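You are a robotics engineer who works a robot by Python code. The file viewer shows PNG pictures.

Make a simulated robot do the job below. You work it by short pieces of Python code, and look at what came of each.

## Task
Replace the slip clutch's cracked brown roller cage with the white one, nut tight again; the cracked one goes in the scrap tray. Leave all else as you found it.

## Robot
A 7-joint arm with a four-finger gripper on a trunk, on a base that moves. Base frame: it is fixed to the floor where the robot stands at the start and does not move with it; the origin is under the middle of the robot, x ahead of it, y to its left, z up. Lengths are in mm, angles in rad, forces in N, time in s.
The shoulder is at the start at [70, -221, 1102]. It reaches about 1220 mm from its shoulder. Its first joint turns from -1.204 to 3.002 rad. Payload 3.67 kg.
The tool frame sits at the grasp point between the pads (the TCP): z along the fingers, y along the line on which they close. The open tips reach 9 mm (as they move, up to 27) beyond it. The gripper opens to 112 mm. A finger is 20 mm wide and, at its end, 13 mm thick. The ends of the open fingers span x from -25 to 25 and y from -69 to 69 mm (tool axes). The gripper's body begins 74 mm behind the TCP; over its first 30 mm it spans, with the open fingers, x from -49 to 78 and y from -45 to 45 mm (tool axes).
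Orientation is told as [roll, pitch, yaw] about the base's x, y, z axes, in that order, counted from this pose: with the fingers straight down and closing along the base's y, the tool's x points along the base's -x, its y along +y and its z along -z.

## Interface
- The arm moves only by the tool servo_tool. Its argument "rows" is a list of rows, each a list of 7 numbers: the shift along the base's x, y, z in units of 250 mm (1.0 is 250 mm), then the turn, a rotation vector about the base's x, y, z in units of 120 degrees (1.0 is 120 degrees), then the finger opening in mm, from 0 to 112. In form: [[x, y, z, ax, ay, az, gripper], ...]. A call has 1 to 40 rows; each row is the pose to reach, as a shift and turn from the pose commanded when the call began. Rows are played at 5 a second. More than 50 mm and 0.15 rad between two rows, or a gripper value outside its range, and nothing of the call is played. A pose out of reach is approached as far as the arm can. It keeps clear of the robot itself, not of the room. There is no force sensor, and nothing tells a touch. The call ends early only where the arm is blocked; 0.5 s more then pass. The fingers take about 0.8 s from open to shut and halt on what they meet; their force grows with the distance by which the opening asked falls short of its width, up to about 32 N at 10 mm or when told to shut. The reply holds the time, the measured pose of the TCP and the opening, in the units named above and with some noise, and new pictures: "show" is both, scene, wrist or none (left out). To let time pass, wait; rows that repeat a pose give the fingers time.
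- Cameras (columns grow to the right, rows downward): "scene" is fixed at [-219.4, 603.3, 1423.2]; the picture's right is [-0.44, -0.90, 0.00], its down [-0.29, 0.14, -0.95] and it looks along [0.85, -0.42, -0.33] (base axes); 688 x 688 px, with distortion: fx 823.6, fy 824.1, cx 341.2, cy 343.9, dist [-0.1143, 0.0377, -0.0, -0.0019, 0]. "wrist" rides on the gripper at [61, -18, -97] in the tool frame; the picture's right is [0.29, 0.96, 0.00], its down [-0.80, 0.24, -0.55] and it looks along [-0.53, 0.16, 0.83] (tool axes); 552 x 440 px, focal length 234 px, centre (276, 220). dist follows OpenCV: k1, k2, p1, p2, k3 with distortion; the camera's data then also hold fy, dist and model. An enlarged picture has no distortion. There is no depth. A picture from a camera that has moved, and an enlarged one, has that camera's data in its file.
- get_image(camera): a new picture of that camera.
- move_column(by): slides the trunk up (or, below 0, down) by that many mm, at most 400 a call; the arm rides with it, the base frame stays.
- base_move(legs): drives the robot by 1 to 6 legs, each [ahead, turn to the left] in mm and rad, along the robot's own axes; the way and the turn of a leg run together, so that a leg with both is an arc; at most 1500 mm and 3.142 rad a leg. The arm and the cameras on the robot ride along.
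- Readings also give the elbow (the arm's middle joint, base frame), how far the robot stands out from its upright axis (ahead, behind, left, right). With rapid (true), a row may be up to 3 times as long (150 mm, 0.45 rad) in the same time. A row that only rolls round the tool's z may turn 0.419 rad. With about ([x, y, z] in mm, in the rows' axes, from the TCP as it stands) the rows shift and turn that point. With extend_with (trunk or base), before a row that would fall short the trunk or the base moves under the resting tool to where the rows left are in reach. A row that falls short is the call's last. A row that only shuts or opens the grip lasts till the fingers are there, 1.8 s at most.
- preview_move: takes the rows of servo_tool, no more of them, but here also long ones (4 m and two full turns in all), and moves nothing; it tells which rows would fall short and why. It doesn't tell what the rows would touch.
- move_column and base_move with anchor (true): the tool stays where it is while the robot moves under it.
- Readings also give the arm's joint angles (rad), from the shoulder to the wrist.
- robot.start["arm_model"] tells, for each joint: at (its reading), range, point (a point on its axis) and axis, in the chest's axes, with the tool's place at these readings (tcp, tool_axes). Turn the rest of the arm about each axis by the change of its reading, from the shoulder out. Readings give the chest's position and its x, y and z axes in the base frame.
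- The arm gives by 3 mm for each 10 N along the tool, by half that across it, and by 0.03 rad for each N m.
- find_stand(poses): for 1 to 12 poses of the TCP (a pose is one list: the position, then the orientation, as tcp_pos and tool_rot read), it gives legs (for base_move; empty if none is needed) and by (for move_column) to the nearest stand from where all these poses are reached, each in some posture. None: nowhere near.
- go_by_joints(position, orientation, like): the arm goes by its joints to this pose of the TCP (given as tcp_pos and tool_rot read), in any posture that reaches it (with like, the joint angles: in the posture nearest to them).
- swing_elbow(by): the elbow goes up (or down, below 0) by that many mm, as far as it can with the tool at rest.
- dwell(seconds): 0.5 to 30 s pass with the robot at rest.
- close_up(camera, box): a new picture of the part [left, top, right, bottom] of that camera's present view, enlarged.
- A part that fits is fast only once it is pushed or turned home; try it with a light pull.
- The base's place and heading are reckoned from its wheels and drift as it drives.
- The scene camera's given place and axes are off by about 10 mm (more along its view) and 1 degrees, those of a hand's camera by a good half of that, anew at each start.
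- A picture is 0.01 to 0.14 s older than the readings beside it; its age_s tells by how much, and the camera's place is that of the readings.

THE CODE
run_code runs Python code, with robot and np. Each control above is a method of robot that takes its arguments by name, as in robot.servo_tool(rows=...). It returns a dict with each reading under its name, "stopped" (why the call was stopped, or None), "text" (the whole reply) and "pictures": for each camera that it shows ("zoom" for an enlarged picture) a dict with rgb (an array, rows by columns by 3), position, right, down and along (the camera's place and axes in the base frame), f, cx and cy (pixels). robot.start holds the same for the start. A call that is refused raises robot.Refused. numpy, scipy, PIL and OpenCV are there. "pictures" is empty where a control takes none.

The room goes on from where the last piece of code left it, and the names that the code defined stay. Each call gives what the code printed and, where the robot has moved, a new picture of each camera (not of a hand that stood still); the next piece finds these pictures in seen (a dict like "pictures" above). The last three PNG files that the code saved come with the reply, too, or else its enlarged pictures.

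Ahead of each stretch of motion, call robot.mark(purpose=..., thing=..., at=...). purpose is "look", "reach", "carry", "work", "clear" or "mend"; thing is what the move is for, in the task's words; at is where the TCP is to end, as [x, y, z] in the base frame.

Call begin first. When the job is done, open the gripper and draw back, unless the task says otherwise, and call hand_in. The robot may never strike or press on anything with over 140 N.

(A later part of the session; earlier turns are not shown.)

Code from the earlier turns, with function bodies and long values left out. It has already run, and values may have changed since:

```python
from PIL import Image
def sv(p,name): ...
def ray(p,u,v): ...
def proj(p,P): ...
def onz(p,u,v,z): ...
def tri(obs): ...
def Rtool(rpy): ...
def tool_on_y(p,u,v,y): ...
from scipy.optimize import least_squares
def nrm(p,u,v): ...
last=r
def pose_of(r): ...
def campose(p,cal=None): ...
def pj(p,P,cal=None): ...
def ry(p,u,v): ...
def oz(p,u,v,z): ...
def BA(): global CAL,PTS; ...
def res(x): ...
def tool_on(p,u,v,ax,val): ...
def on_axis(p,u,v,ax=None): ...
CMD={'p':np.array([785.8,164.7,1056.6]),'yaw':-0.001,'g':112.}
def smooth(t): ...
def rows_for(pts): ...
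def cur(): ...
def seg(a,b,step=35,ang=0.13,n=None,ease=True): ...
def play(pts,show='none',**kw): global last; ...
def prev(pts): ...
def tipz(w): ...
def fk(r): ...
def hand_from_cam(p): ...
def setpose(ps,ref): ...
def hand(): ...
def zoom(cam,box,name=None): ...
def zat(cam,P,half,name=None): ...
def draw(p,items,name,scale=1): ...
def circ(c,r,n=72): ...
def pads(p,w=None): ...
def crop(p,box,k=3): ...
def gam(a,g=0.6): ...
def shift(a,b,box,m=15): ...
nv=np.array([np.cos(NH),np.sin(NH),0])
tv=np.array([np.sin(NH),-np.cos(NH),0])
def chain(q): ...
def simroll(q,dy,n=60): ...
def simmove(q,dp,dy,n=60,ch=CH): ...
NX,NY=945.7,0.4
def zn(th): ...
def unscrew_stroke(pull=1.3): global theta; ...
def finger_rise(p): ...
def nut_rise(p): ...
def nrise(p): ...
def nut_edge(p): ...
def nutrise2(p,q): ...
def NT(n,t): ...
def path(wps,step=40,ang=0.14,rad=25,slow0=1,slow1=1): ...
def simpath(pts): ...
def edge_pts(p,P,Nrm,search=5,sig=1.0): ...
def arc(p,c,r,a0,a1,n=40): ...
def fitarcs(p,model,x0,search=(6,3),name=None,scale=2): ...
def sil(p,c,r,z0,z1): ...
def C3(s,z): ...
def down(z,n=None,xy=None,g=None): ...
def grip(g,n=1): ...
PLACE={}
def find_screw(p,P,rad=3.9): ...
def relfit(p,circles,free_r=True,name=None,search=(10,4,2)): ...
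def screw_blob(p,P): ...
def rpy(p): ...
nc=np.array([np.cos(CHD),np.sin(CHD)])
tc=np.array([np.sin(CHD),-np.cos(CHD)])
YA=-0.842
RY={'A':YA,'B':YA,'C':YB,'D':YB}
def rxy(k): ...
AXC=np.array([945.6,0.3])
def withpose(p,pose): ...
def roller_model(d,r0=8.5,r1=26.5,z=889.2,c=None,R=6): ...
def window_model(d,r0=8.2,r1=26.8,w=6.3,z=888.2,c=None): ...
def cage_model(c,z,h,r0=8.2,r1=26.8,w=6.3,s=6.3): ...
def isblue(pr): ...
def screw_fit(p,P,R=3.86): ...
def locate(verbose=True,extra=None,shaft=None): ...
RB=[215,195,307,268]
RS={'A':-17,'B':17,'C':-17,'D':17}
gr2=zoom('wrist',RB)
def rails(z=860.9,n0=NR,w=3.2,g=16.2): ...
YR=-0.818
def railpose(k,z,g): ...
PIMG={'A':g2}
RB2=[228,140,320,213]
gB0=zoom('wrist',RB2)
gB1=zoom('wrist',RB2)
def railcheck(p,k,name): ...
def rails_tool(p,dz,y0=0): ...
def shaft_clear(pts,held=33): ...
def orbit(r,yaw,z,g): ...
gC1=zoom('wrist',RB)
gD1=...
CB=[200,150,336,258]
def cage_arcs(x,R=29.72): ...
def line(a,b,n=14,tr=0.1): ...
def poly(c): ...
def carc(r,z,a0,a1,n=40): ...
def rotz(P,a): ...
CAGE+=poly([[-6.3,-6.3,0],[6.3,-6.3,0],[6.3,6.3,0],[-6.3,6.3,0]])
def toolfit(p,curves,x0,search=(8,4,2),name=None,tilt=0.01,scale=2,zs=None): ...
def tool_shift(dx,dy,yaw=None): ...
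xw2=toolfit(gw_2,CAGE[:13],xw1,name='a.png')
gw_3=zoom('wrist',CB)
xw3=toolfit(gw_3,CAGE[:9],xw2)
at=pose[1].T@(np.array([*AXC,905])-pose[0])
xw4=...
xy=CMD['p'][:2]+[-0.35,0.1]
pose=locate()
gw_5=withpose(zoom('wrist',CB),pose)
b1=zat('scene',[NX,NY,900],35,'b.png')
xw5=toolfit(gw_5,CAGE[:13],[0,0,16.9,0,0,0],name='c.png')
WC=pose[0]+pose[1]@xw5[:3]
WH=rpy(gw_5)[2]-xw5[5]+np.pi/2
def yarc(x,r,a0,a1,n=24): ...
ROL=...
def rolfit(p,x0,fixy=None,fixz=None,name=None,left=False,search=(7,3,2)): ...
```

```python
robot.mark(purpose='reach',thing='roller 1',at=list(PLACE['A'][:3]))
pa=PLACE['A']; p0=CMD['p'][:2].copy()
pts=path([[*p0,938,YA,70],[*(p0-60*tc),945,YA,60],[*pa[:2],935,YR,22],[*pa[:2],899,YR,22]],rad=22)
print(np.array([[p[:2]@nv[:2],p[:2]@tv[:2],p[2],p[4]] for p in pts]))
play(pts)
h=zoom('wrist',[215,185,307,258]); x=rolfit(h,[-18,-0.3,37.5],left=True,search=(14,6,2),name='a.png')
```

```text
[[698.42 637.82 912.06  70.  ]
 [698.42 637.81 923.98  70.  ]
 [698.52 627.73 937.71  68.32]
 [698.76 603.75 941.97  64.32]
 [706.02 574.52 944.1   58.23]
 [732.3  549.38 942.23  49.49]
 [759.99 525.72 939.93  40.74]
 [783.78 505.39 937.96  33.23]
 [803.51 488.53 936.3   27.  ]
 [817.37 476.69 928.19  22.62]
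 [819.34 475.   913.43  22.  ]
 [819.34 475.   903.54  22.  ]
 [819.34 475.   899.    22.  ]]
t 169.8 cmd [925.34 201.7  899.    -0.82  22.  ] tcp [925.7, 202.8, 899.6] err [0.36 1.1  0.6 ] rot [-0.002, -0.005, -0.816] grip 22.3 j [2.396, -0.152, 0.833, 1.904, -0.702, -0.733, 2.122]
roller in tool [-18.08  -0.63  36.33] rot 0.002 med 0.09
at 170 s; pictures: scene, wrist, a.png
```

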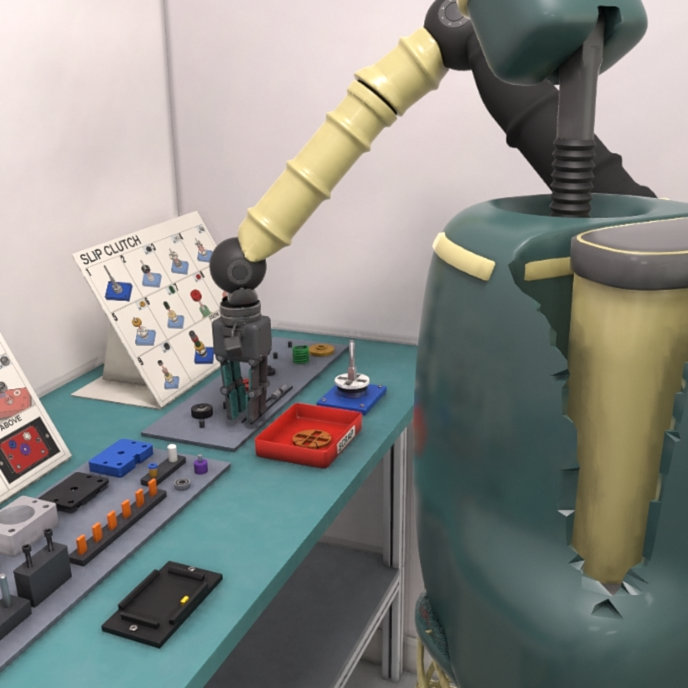

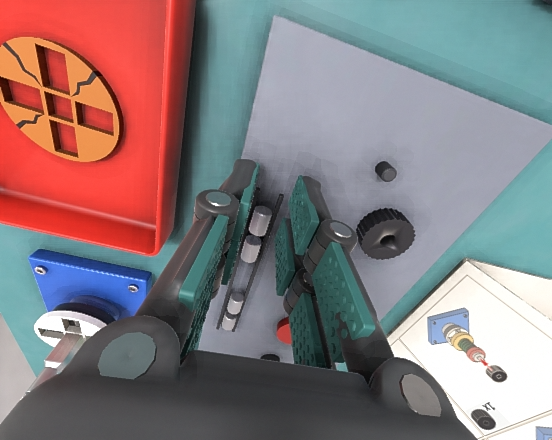

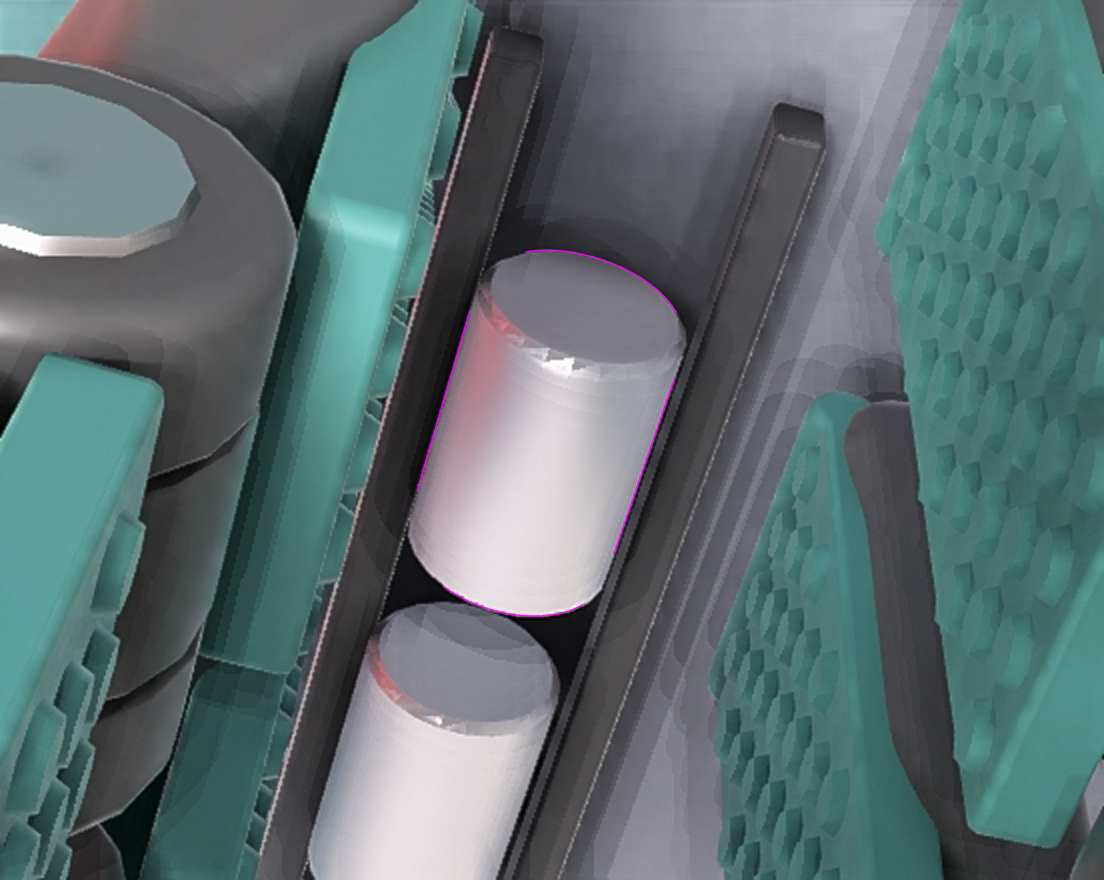

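```python
xy=CMD['p'][:2]+tool_shift(-0.2,-0.4)
play(down(889.2,xy=xy,g=18)+[[*xy,889.2,YR,5]])
BIAS={-17:np.array([0.93,-0.2,-1.08]),17:np.array([-0.05,0,0.05])}
def inhand(k,x0=None,name=None):
    p=zoom('wrist',RB if RS[k]<0 else RB2)
    x=rolfit(p,[RS[k]-BIAS[RS[k]][0],-0.3,26-BIAS[RS[k]][2]] if x0 is None else x0-BIAS[RS[k]],search=(10,4,2),name=name)
    v=x[:3]+BIAS[RS[k]]; print('in hand',v); return v
IH={}; IH['A']=inhand('A')
WH0=0.7285; ncw=np.array([np.cos(WH0),np.sin(WH0)]); tcw=np.array([np.sin(WH0),-np.cos(WH0)])
WD={'A':-tcw,'B':tcw,'C':-ncw,'D':ncw}; WCc=WC[:2].copy()
def wtarget(k): return np.array([*(WCc+17.48*WD[k]),889.2])
def hover(k,off=(0,0)):
    R=Rtool([0,0,RY[k]]); return wtarget(k)[:2]-(R@IH[k])[:2]+off
if 11<last['grip_width']<13 and IH['A'][2]<26.9:
    robot.mark(purpose='carry',thing='roller 1',at=[*hover('A'),915.5])
    hv=hover('A',(0,0.3))
    pts=path([[*xy,925,YR,5],[*(hv-22*tc),952,YA,5],[*hv,940,YA,5],[*hv,923.5,YA,5]],rad=16,slow0=1.2,slow1=1.3)
    shaft_clear(pts); play(pts)
    IH['A']=inhand('A',IH['A'],'a.png'); pose=locate()
    print('roller minus target',pose[0]+pose[1]@IH['A']-wtarget('A'), 'tool', IH['A']-pose[1].T@(wtarget('A')-pose[0]))
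    p=withpose(zoom('wrist',RB),pose); draw(p,window_model(WD['A'],c=WCc),'b.png',2)
```

```text
t 171.5 cmd [925.19 201.28 889.2   -0.82   5.  ] tcp [925.5, 202.3, 888.8] err [ 0.31  1.02 -0.4 ] rot [0.0, -0.005, -0.816] grip 11.9 j [2.381, -0.155, 0.829, 1.906, -0.726, -0.721, 2.142]
roller in tool [-18.35  -0.03  26.98] rot -0.001 med 0.18
in hand [-17.42  -0.23  25.9 ]
shaft clearance 2.4
t 174.6 cmd [922.81  26.72 923.5   -0.84   5.  ] tcp [923.5, 26.3, 923.7] err [ 0.69 -0.42  0.2 ] rot [0.003, 0.0, -0.843] grip 11.9 j [2.498, 0.12, 0.681, 2.155, -0.805, -0.681, 2.046]
roller in tool [-18.37  -0.02  27.03] rot -0.001 med 0.13
in hand [-17.44  -0.22  25.95]
   screwL [0.97 0.49] 60 0.04
   screwF [1.99 1.52] 72 0.0
located [923.76  26.77 922.68] minus cmd [ 0.95  0.06 -0.82] rpy [   2.7    -0.22 -842.85] n 2 res 0.18
roller minus target [1.01 0.39 7.54] tool [-0.39  1.03 -7.53]
at 175 s; pictures: scene, wrist, a.png, b.png
```

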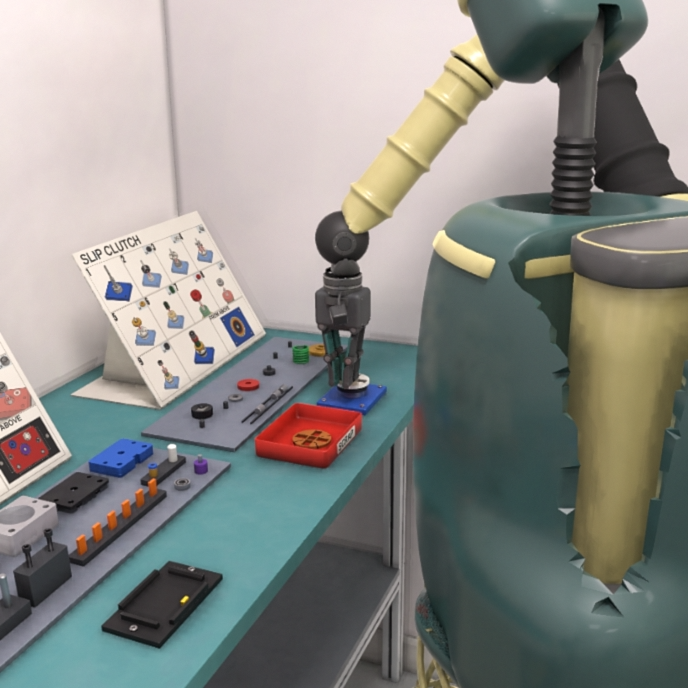

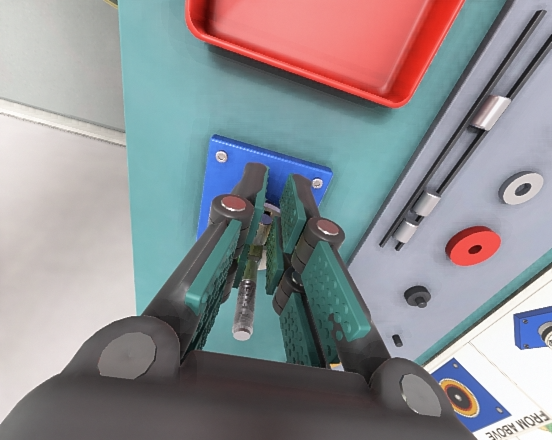

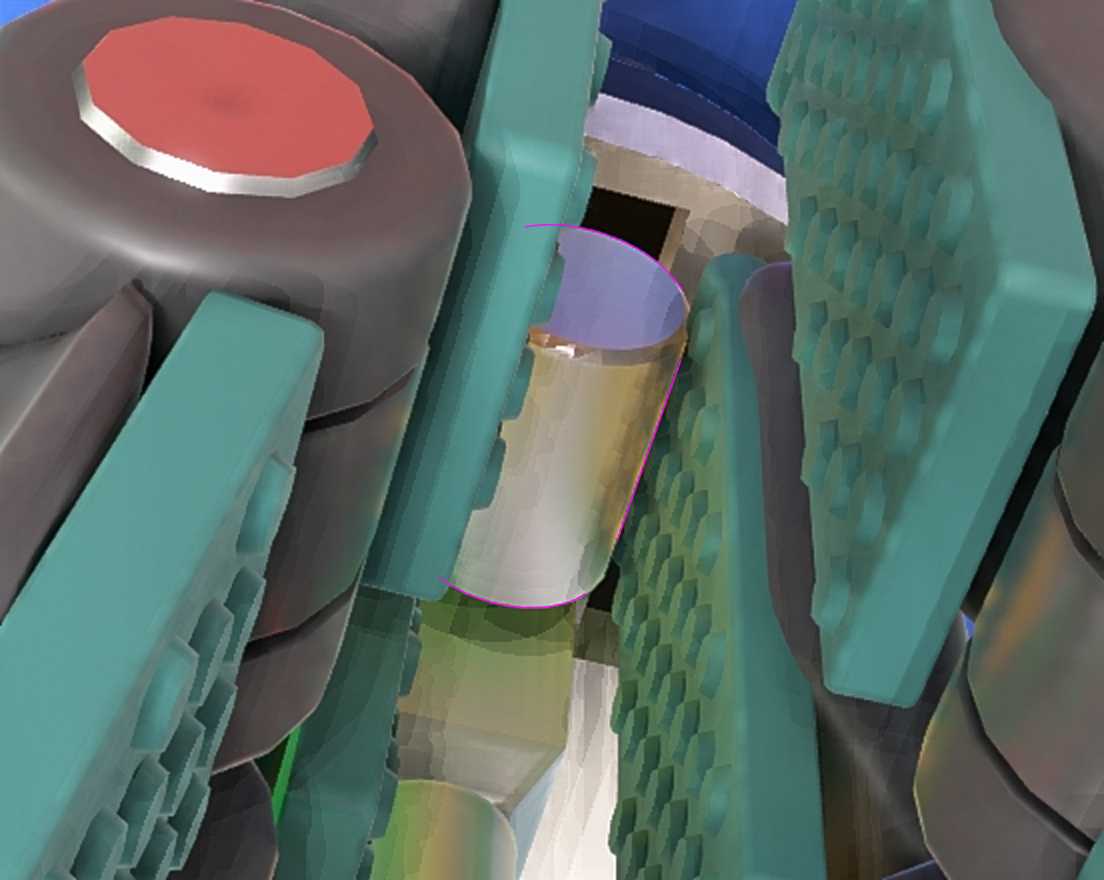

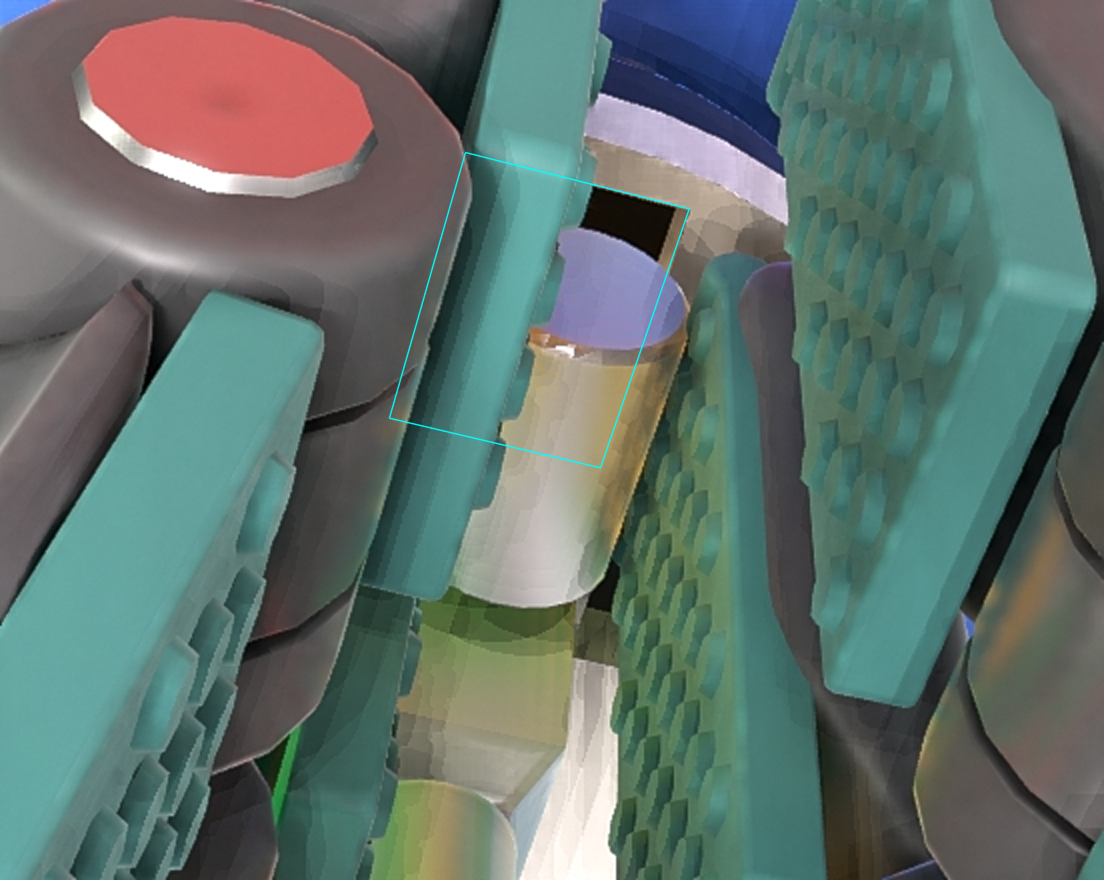

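```python
def rerr(k,verbose=True):
    pose=locate(verbose=False); e=IH[k]-pose[1].T@(wtarget(k)-pose[0])
    if verbose: print('  err (tool)',e)
    return e
def seat_roller(k,e,tolx=0.33,toly=0.6):
    for it in range(3):
        if abs(e[0])<tolx and abs(e[1])<toly: break
        xy=CMD['p'][:2]+tool_shift(-e[0],-e[1]); dz=np.clip(-e[2]-6.4,0,3)
        play([[*xy,CMD['p'][2]-dz,CMD['yaw'],5]]); e=rerr(k)
    else:
        if not(abs(e[0])<tolx and abs(e[1])<toly): return e
    xy=CMD['p'][:2]+tool_shift(-0.5*e[0],-0.5*e[1]); z0=CMD['p'][2]; dz=-e[2]+0.3
    play([[*xy,z0-dz*s,CMD['yaw'],5] for s in (0.2,0.45,0.75,1)])
    return rerr(k)
e=seat_roller('A',np.array([-0.39,1.03,-7.53]))
inhand('A',IH['A'],'a.png'); b1=zat('scene',[NX,NY,900],35,'b.png')
```

```text
t 175.1 cmd [921.78  26.32 922.37  -0.84   5.  ] tcp [923.6, 27.3, 921.5] err [ 1.82  0.98 -0.87] rot [0.002, 0.0, -0.843] grip 11.9 j [2.498, 0.117, 0.679, 2.159, -0.806, -0.675, 2.047]
  err (tool) [-0.29 -0.33 -6.19]
t 176.3 cmd [921.81  26.54 915.88  -0.84   5.  ] tcp [922.5, 27.0, 915.4] err [ 0.69  0.46 -0.48] rot [0.003, 0.0, -0.843] grip 11.9 j [2.489, 0.117, 0.679, 2.161, -0.822, -0.67, 2.063]
  err (tool) [ 0.4  -0.91 -0.26]
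roller in tool [-15.9   -0.53  24.09] rot -0.002 med 0.22
in hand [-14.97  -0.73  23.01]
at 176 s; pictures: scene, wrist, a.png, b.png
```

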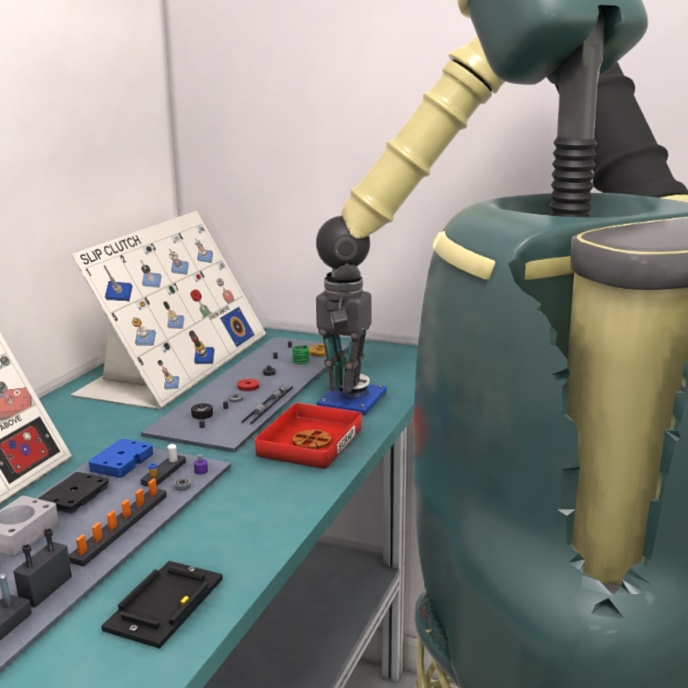

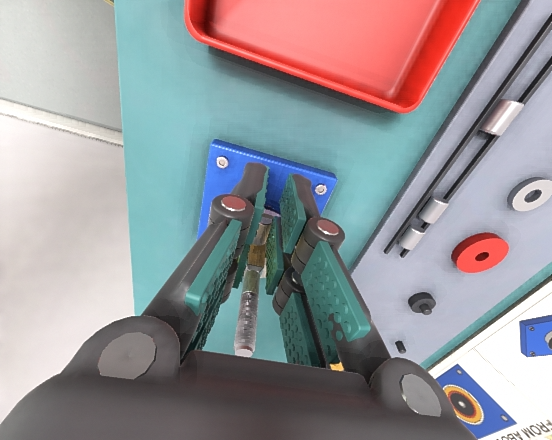

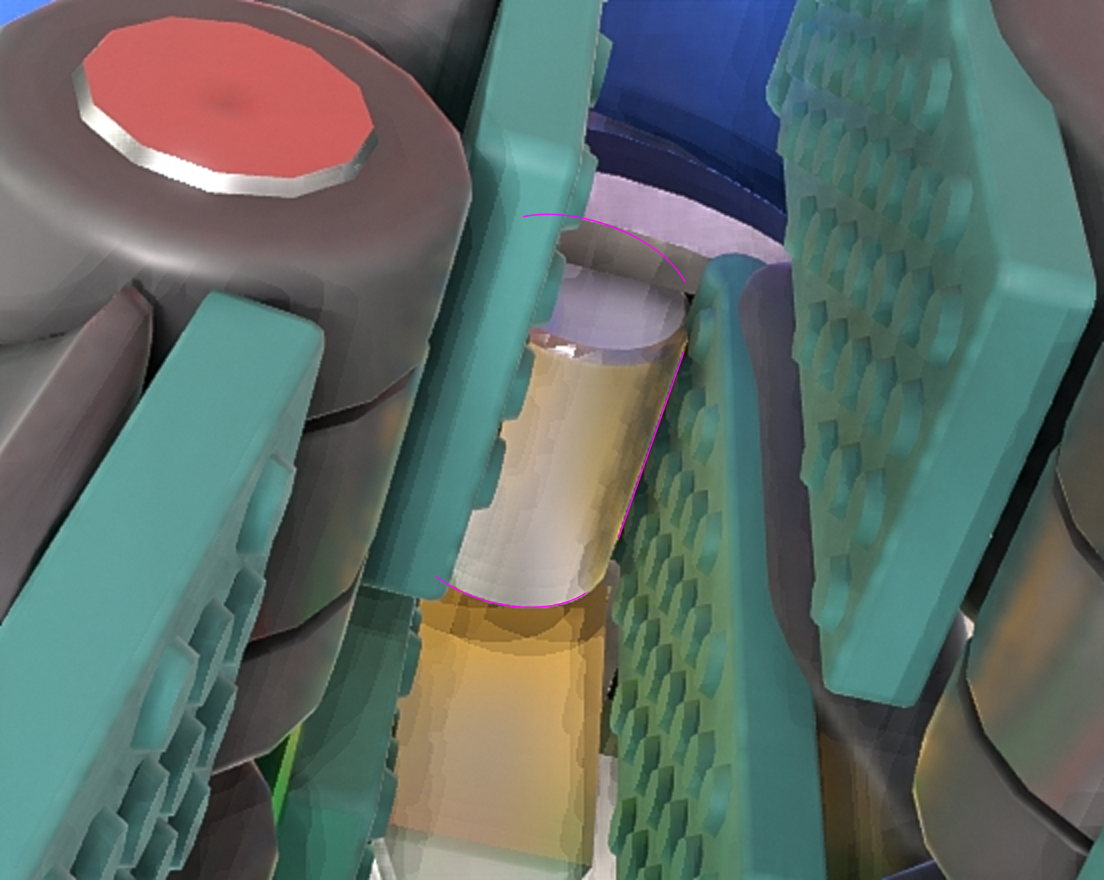

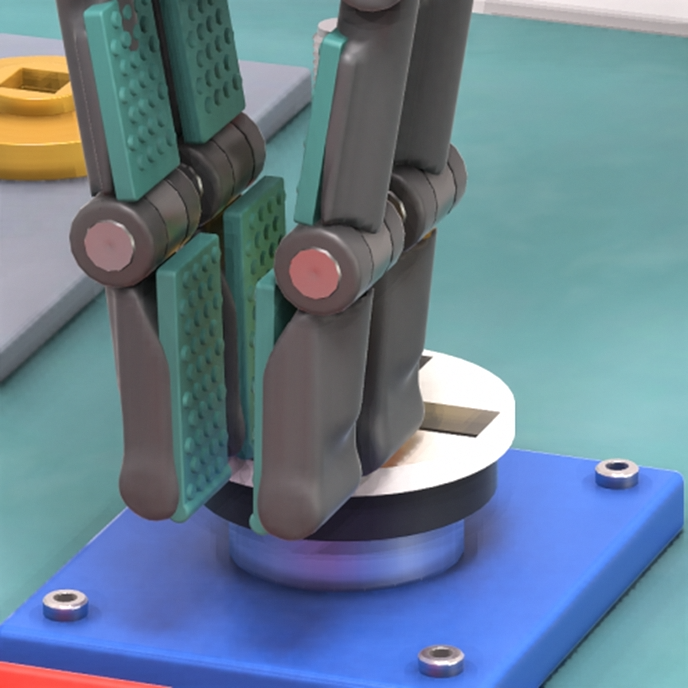

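```python
robot.mark(purpose='clear',thing='roller 1',at=[*CMD['p'][:2],940])
play(grip(19))
pose=locate(verbose=False); p=withpose(zoom('wrist',RB),pose); draw(p,window_model(WD['A'],c=WCc)+roller_model(WD['A'],c=WCc),'b.png',2)
def to_rails(k,first):
    pa=PLACE[k]; robot.mark(purpose='reach',thing='roller',at=list(pa[:3]))
    pts=path(first+[[*pa[:2],930,YR,22],[*pa[:2],899.5,YR,22]],rad=20)
    shaft_clear(pts[2:]); simpath(pts); play(pts)
    h=zoom('wrist',[215,185,307,258] if RS[k]<0 else [228,135,320,208])
    x0=rolfit(PIMG[k],[RS[k],0,25.6],left=True,search=(12,5,2))
    return rolfit(h,x0[:3]+[0,0,899.5-PLACE[k][2]-0.6],left=True,search=(14,6,2),name='a.png')
p0=CMD['p'][:2].copy()
x=to_rails('B',[[*p0,934,YA,20],[*(p0-16*tc+8*nc),945,YA,22]])
b1=zat('scene',[NX,NY,900],35,'c.png')
```

```text
t 176.9 cmd [921.81  26.54 915.88  -0.84  19.  ] tcp [922.6, 27.4, 915.8] err [ 0.79  0.86 -0.08] rot [0.004, -0.006, -0.841] grip 19.1 j [2.491, 0.115, 0.679, 2.161, -0.824, -0.67, 2.063]
shaft clearance 2.9
sim rows 11 max elbow t 723 q end [ 2.36 -0.07  0.79  1.9  -0.75 -0.75  2.06] j7 2.05 2.06
t 179.4 cmd [967.03 157.16 899.5   -0.82  22.  ] tcp [969.2, 156.9, 898.2] err [ 2.17 -0.26 -1.3 ] rot [0.002, 0.003, -0.819] grip 21.2 j [2.365, -0.068, 0.778, 1.894, -0.733, -0.747, 2.047]
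roller in tool [16.95 -0.03 25.79] rot 0.002 med 0.28
roller in tool [17.13 -1.28 37.35] rot 0.002 med 0.33
at 179 s; pictures: scene, wrist, b.png, a.png, c.png
```

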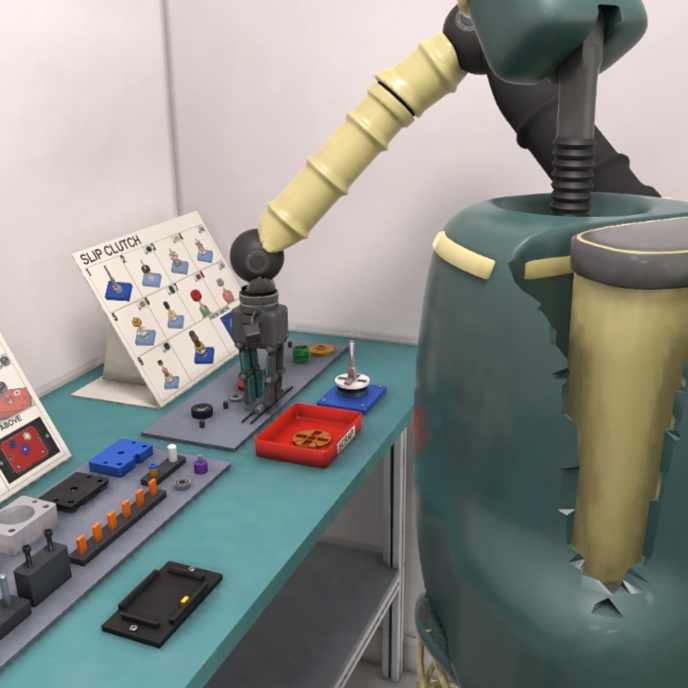

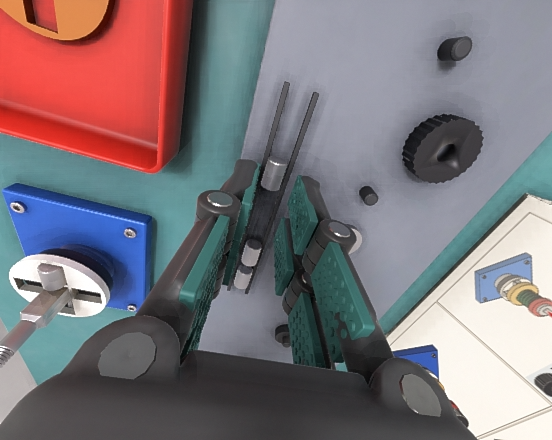

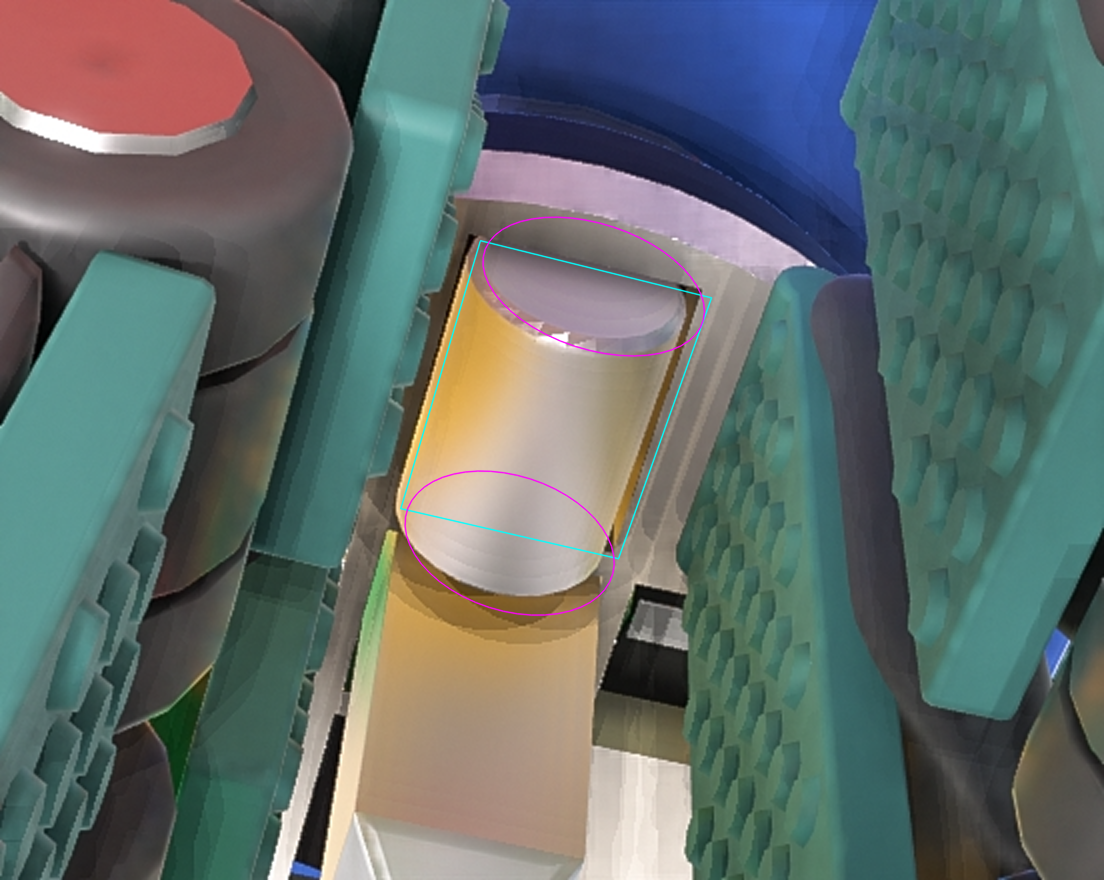

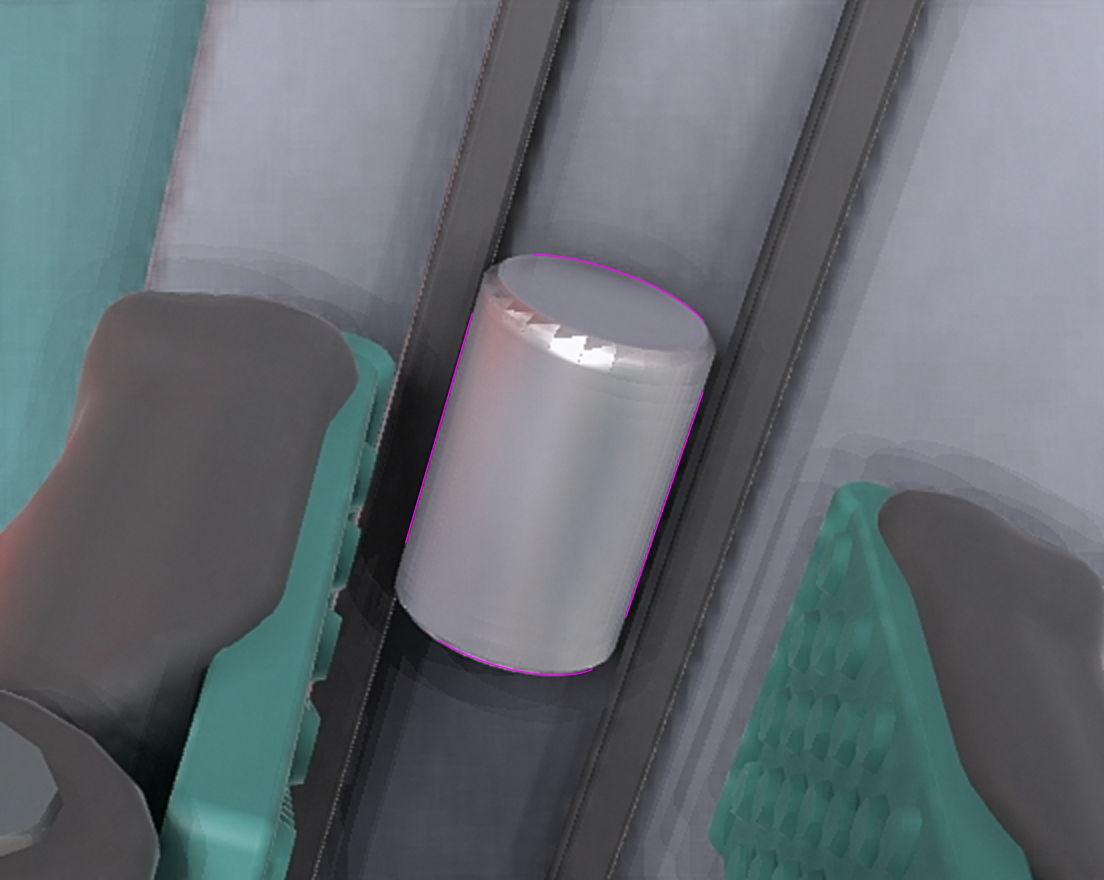

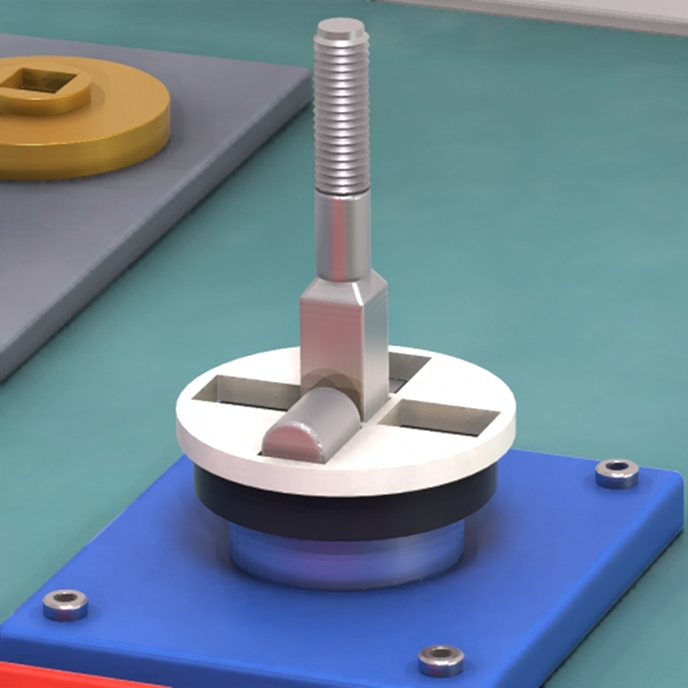

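```python
xy=CMD['p'][:2]+tool_shift(0,-0.8)
play(down(888.4,xy=xy,g=18)+[[*xy,888.4,YR,5]])
IH['B']=inhand('B')
def refit_cage(pose,name=None,wins=(0,1,3)):
    global WCc,WD,WH0
    p=withpose(zat('wrist',[*AXC,888],68),pose); c=pose[1].T@(np.array([*WCc,888.2])-pose[0])
    rz=((rpy(p)[2]-WH0+np.pi/4)%(np.pi/2))-np.pi/4
    cv=[carc(29.72,0,55,110,30),carc(29.72,0,250,305,30)]+sum([CAGE[1+4*k:5+4*k] for k in wins],[])
    x=toolfit(p,cv,[*c,0,0,rz],name=name,search=(6,3,2),tilt=0.002,zs=0.05)
    W=pose[0]+pose[1]@x[:3]; WCc=W[:2]; WH0=WH0+(rz-x[5]); print('cage',W,WH0)
    n_=np.array([np.cos(WH0),np.sin(WH0)]); t_=np.array([np.sin(WH0),-np.cos(WH0)]); WD={'A':-t_,'B':t_,'C':-n_,'D':n_}
if 11<last['grip_width']<13 and IH['B'][2]<26.9:
    hv=hover('B',(0,0)); robot.mark(purpose='carry',thing='roller 2',at=[*hv,915.5])
    pts=path([[*xy,928,YR,5],[*(hv+10*tc+70*nc),950,YA,5],[*(hv+10*tc+10*nc),946,YA,5],[*hv,936,YA,5],[*hv,923.5,YA,5]],rad=20,slow0=1.2,slow1=1.3)
    shaft_clear(pts); play(pts)
    pose=locate(); refit_cage(pose,'a.png',wins=(1,3)); e=rerr('B')
    p=withpose(zoom('wrist',RB2),pose); draw(p,window_model(WD['B'],c=WCc),'b.png',2)
```

```text
t 180.8 cmd [966.45 156.61 888.4   -0.82   5.  ] tcp [967.9, 157.1, 888.7] err [1.45 0.49 0.3 ] rot [0.003, 0.001, -0.819] grip 12.0 j [2.353, -0.075, 0.771, 1.897, -0.749, -0.731, 2.058]
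roller in tool [17.35 -0.23 25.91] rot 0.002 med 0.26
in hand [17.3  -0.23 25.96]
shaft clearance 2.5
t 184.0 cmd [969.2  -25.58 923.5   -0.84   5.  ] tcp [969.2, -24.7, 924.2] err [-0.    0.88  0.7 ] rot [0.002, 0.001, -0.842] grip 12.0 j [2.471, 0.215, 0.618, 2.108, -0.838, -0.731, 1.939]
   screwL [ 1.69 -5.82] 70 0.02
   screwF [ 3.2  -5.08] 72 0.06
   screwR [ 2.53 -5.  ] 72 0.04
located [968.24 -25.08 923.11] minus cmd [-0.96  0.5  -0.39] rpy [   0.82   -0.44 -840.83] n 3 res 0.37
part in tool [34.18 -0.18 34.88] rot mrad [ -3.2   -0.74 -11.24] med 0.12
cage [945.35   0.28 888.22] 0.7412015836878572
  err (tool) [ 0.6  -0.25 -7.94]
at 184 s; pictures: scene, wrist, a.png, b.png
```

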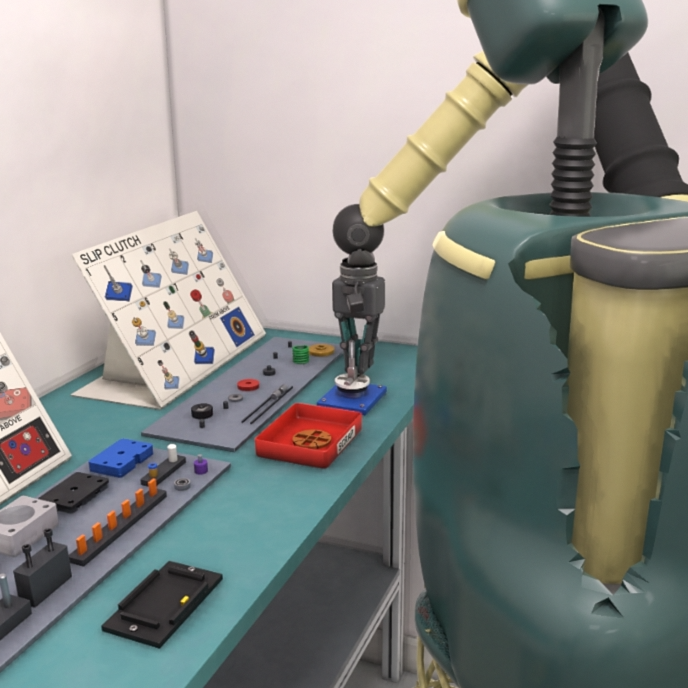

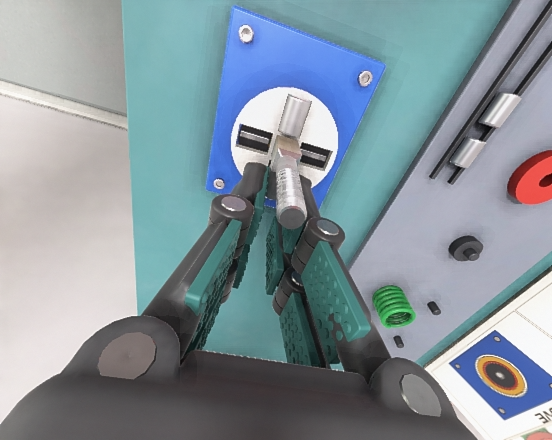

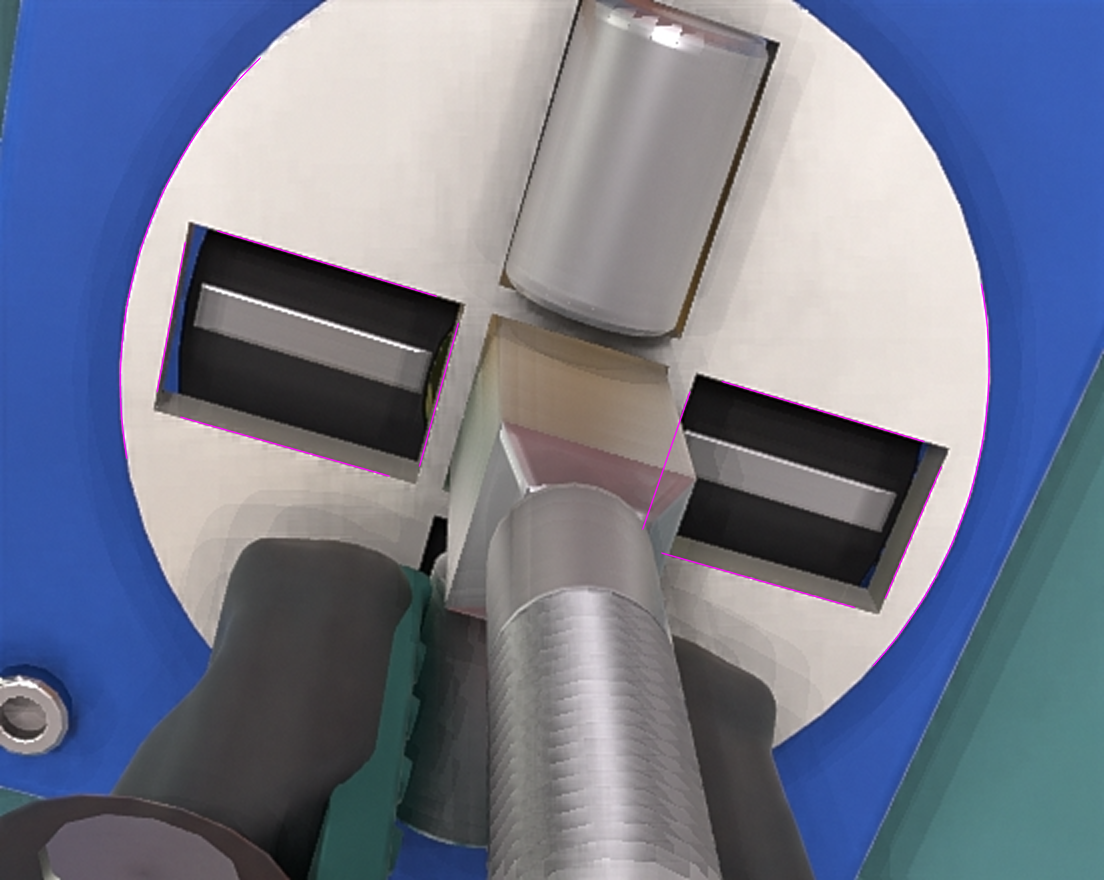

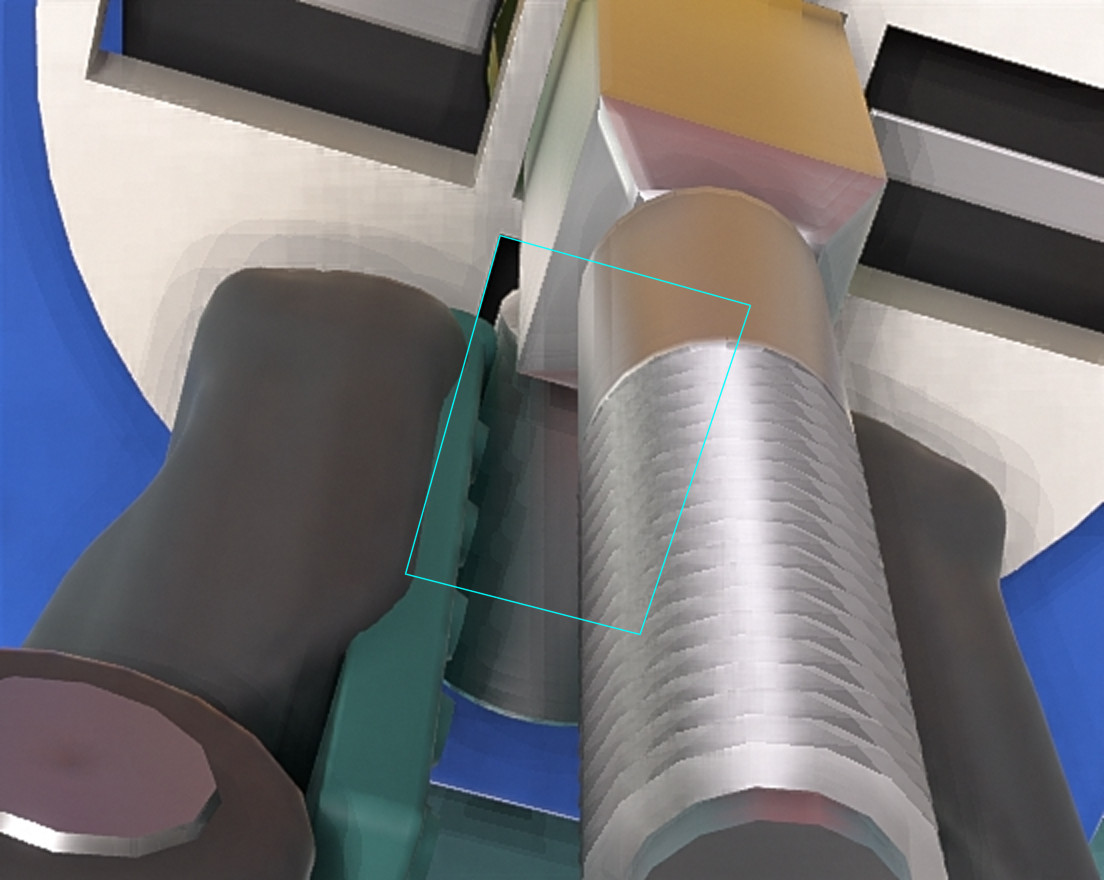

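```python
def seat_roller(k,e,tolx=0.33,toly=0.6):
    for it in range(3):
        if abs(e[0])<tolx and abs(e[1])<toly: break
        xy=CMD['p'][:2]+tool_shift(-0.8*e[0],-0.8*e[1]); dz=np.clip(-e[2]-6.4,0,3)
        play([[*xy,CMD['p'][2]-dz,CMD['yaw'],5]]); e=rerr(k)
    else:
        if not(abs(e[0])<tolx and abs(e[1])<toly): return e
    xy=CMD['p'][:2]; z0=CMD['p'][2]; dz=-e[2]+0.3
    play([[*xy,z0-dz*s,CMD['yaw'],5] for s in (0.2,0.45,0.75,1)])
    return rerr(k)
e=seat_roller('B',e)
p=zoom('wrist',RB2); Image.fromarray(np.hstack([gB0['rgb'],p['rgb']])).save('a.png'); b1=zat('scene',[NX,NY,900],35,'b.png')
```

```text
t 184.8 cmd [969.67 -25.8  921.96  -0.84   5.  ] tcp [970.3, -26.1, 919.1] err [ 0.63 -0.3  -2.86] rot [0.002, -0.001, -0.842] grip 12.0 j [2.464, 0.218, 0.62, 2.107, -0.848, -0.733, 1.946]
  err (tool) [-0.08 -0.09 -5.53]
t 185.8 cmd [969.67 -25.8  916.13  -0.84   5.  ] tcp [969.1, -24.8, 916.5] err [-0.57  1.    0.37] rot [0.002, 0.001, -0.842] grip 12.0 j [2.459, 0.213, 0.614, 2.108, -0.85, -0.721, 1.948]
  err (tool) [ 0.05 -0.27 -0.35]
at 186 s; pictures: scene, wrist, a.png, b.png
```

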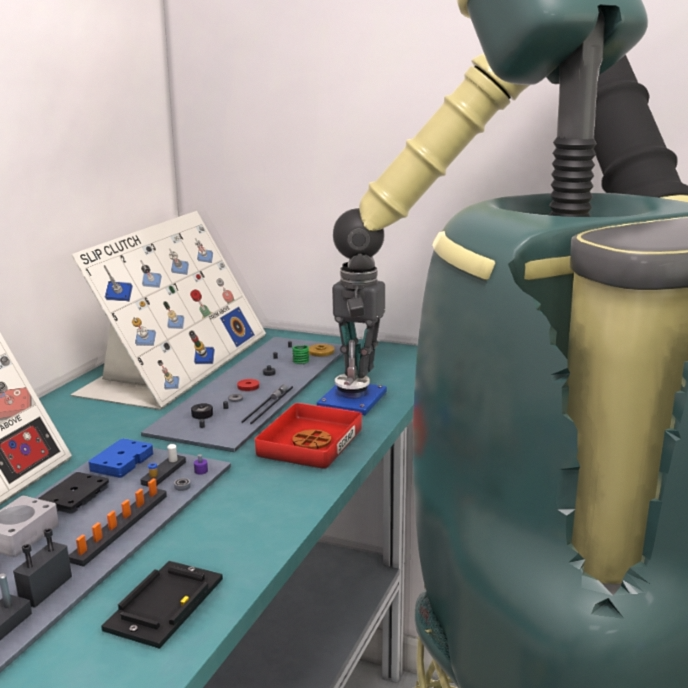

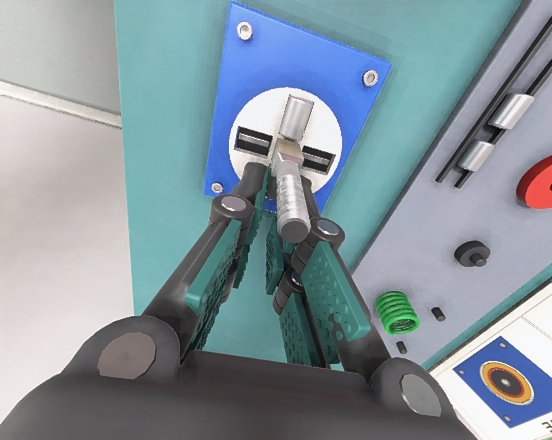

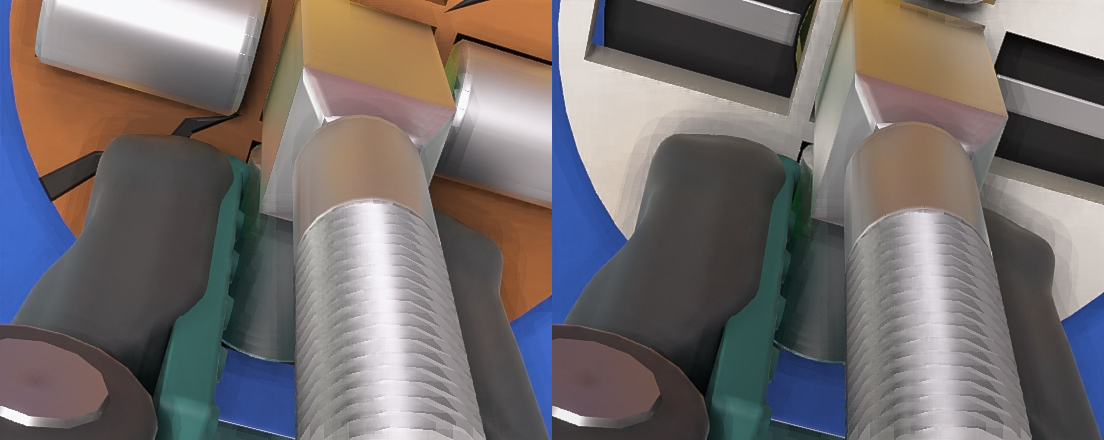

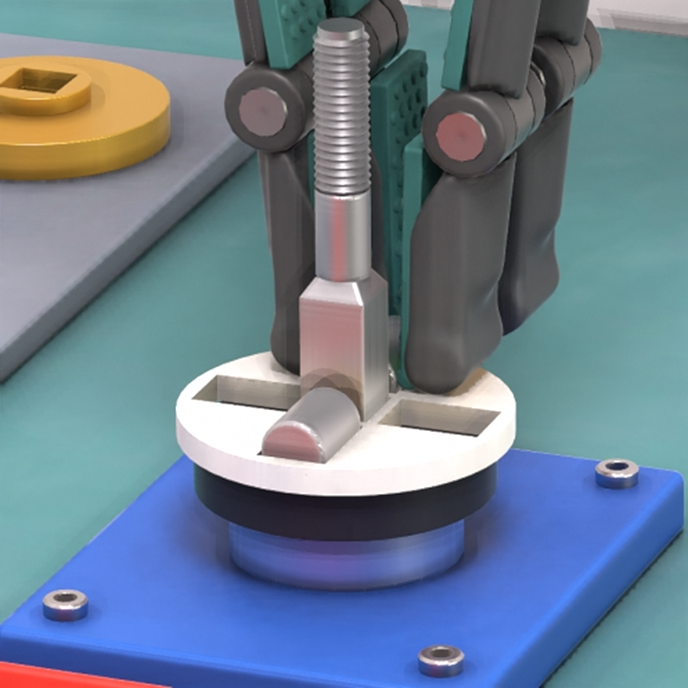

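```python
robot.mark(purpose='clear',thing='roller 2',at=[*CMD['p'][:2],940])
play(grip(19))
pose=locate(verbose=False); refit_cage(pose,'b.png',wins=(1,3))
p0=CMD['p'][:2].copy()
x=to_rails('C',[[*p0,934,YA,20],[*(p0+10*tc+12*nc),945,YA,22],[*(p0+8*tc+78*nc),946,YA,22]])
b1=zat('scene',[NX,NY,900],35,'c.png')
```

```text
t 186.6 cmd [969.67 -25.8  916.13  -0.84  19.  ] tcp [969.4, -25.3, 916.9] err [-0.27  0.5   0.77] rot [0.002, 0.003, -0.842] grip 18.5 j [2.459, 0.215, 0.614, 2.107, -0.85, -0.724, 1.946]
part in tool [34.81  0.53 27.8 ] rot mrad [ 0.48 -0.57  5.93] med 0.11
cage [946.01   0.34 888.27] 0.7242007319598771
shaft clearance 3.0
sim rows 12 max elbow t 771 q end [ 2.35 -0.03  0.76  1.88 -0.75 -0.77  2.01] j7 1.88 2.01
t 189.4 cmd [989.42 134.26 899.5   -0.82  22.  ] tcp [990.2, 134.4, 900.3] err [0.78 0.14 0.8 ] rot [0.003, -0.002, -0.817] grip 21.6 j [2.353, -0.03, 0.757, 1.881, -0.752, -0.766, 2.011]
roller in tool [-17.63   0.21  25.08] rot -0.004 med 0.11
roller in tool [-17.61   0.03  38.13] rot -0.007 med 0.09
at 189 s; pictures: scene, wrist, b.png, a.png, c.png
```

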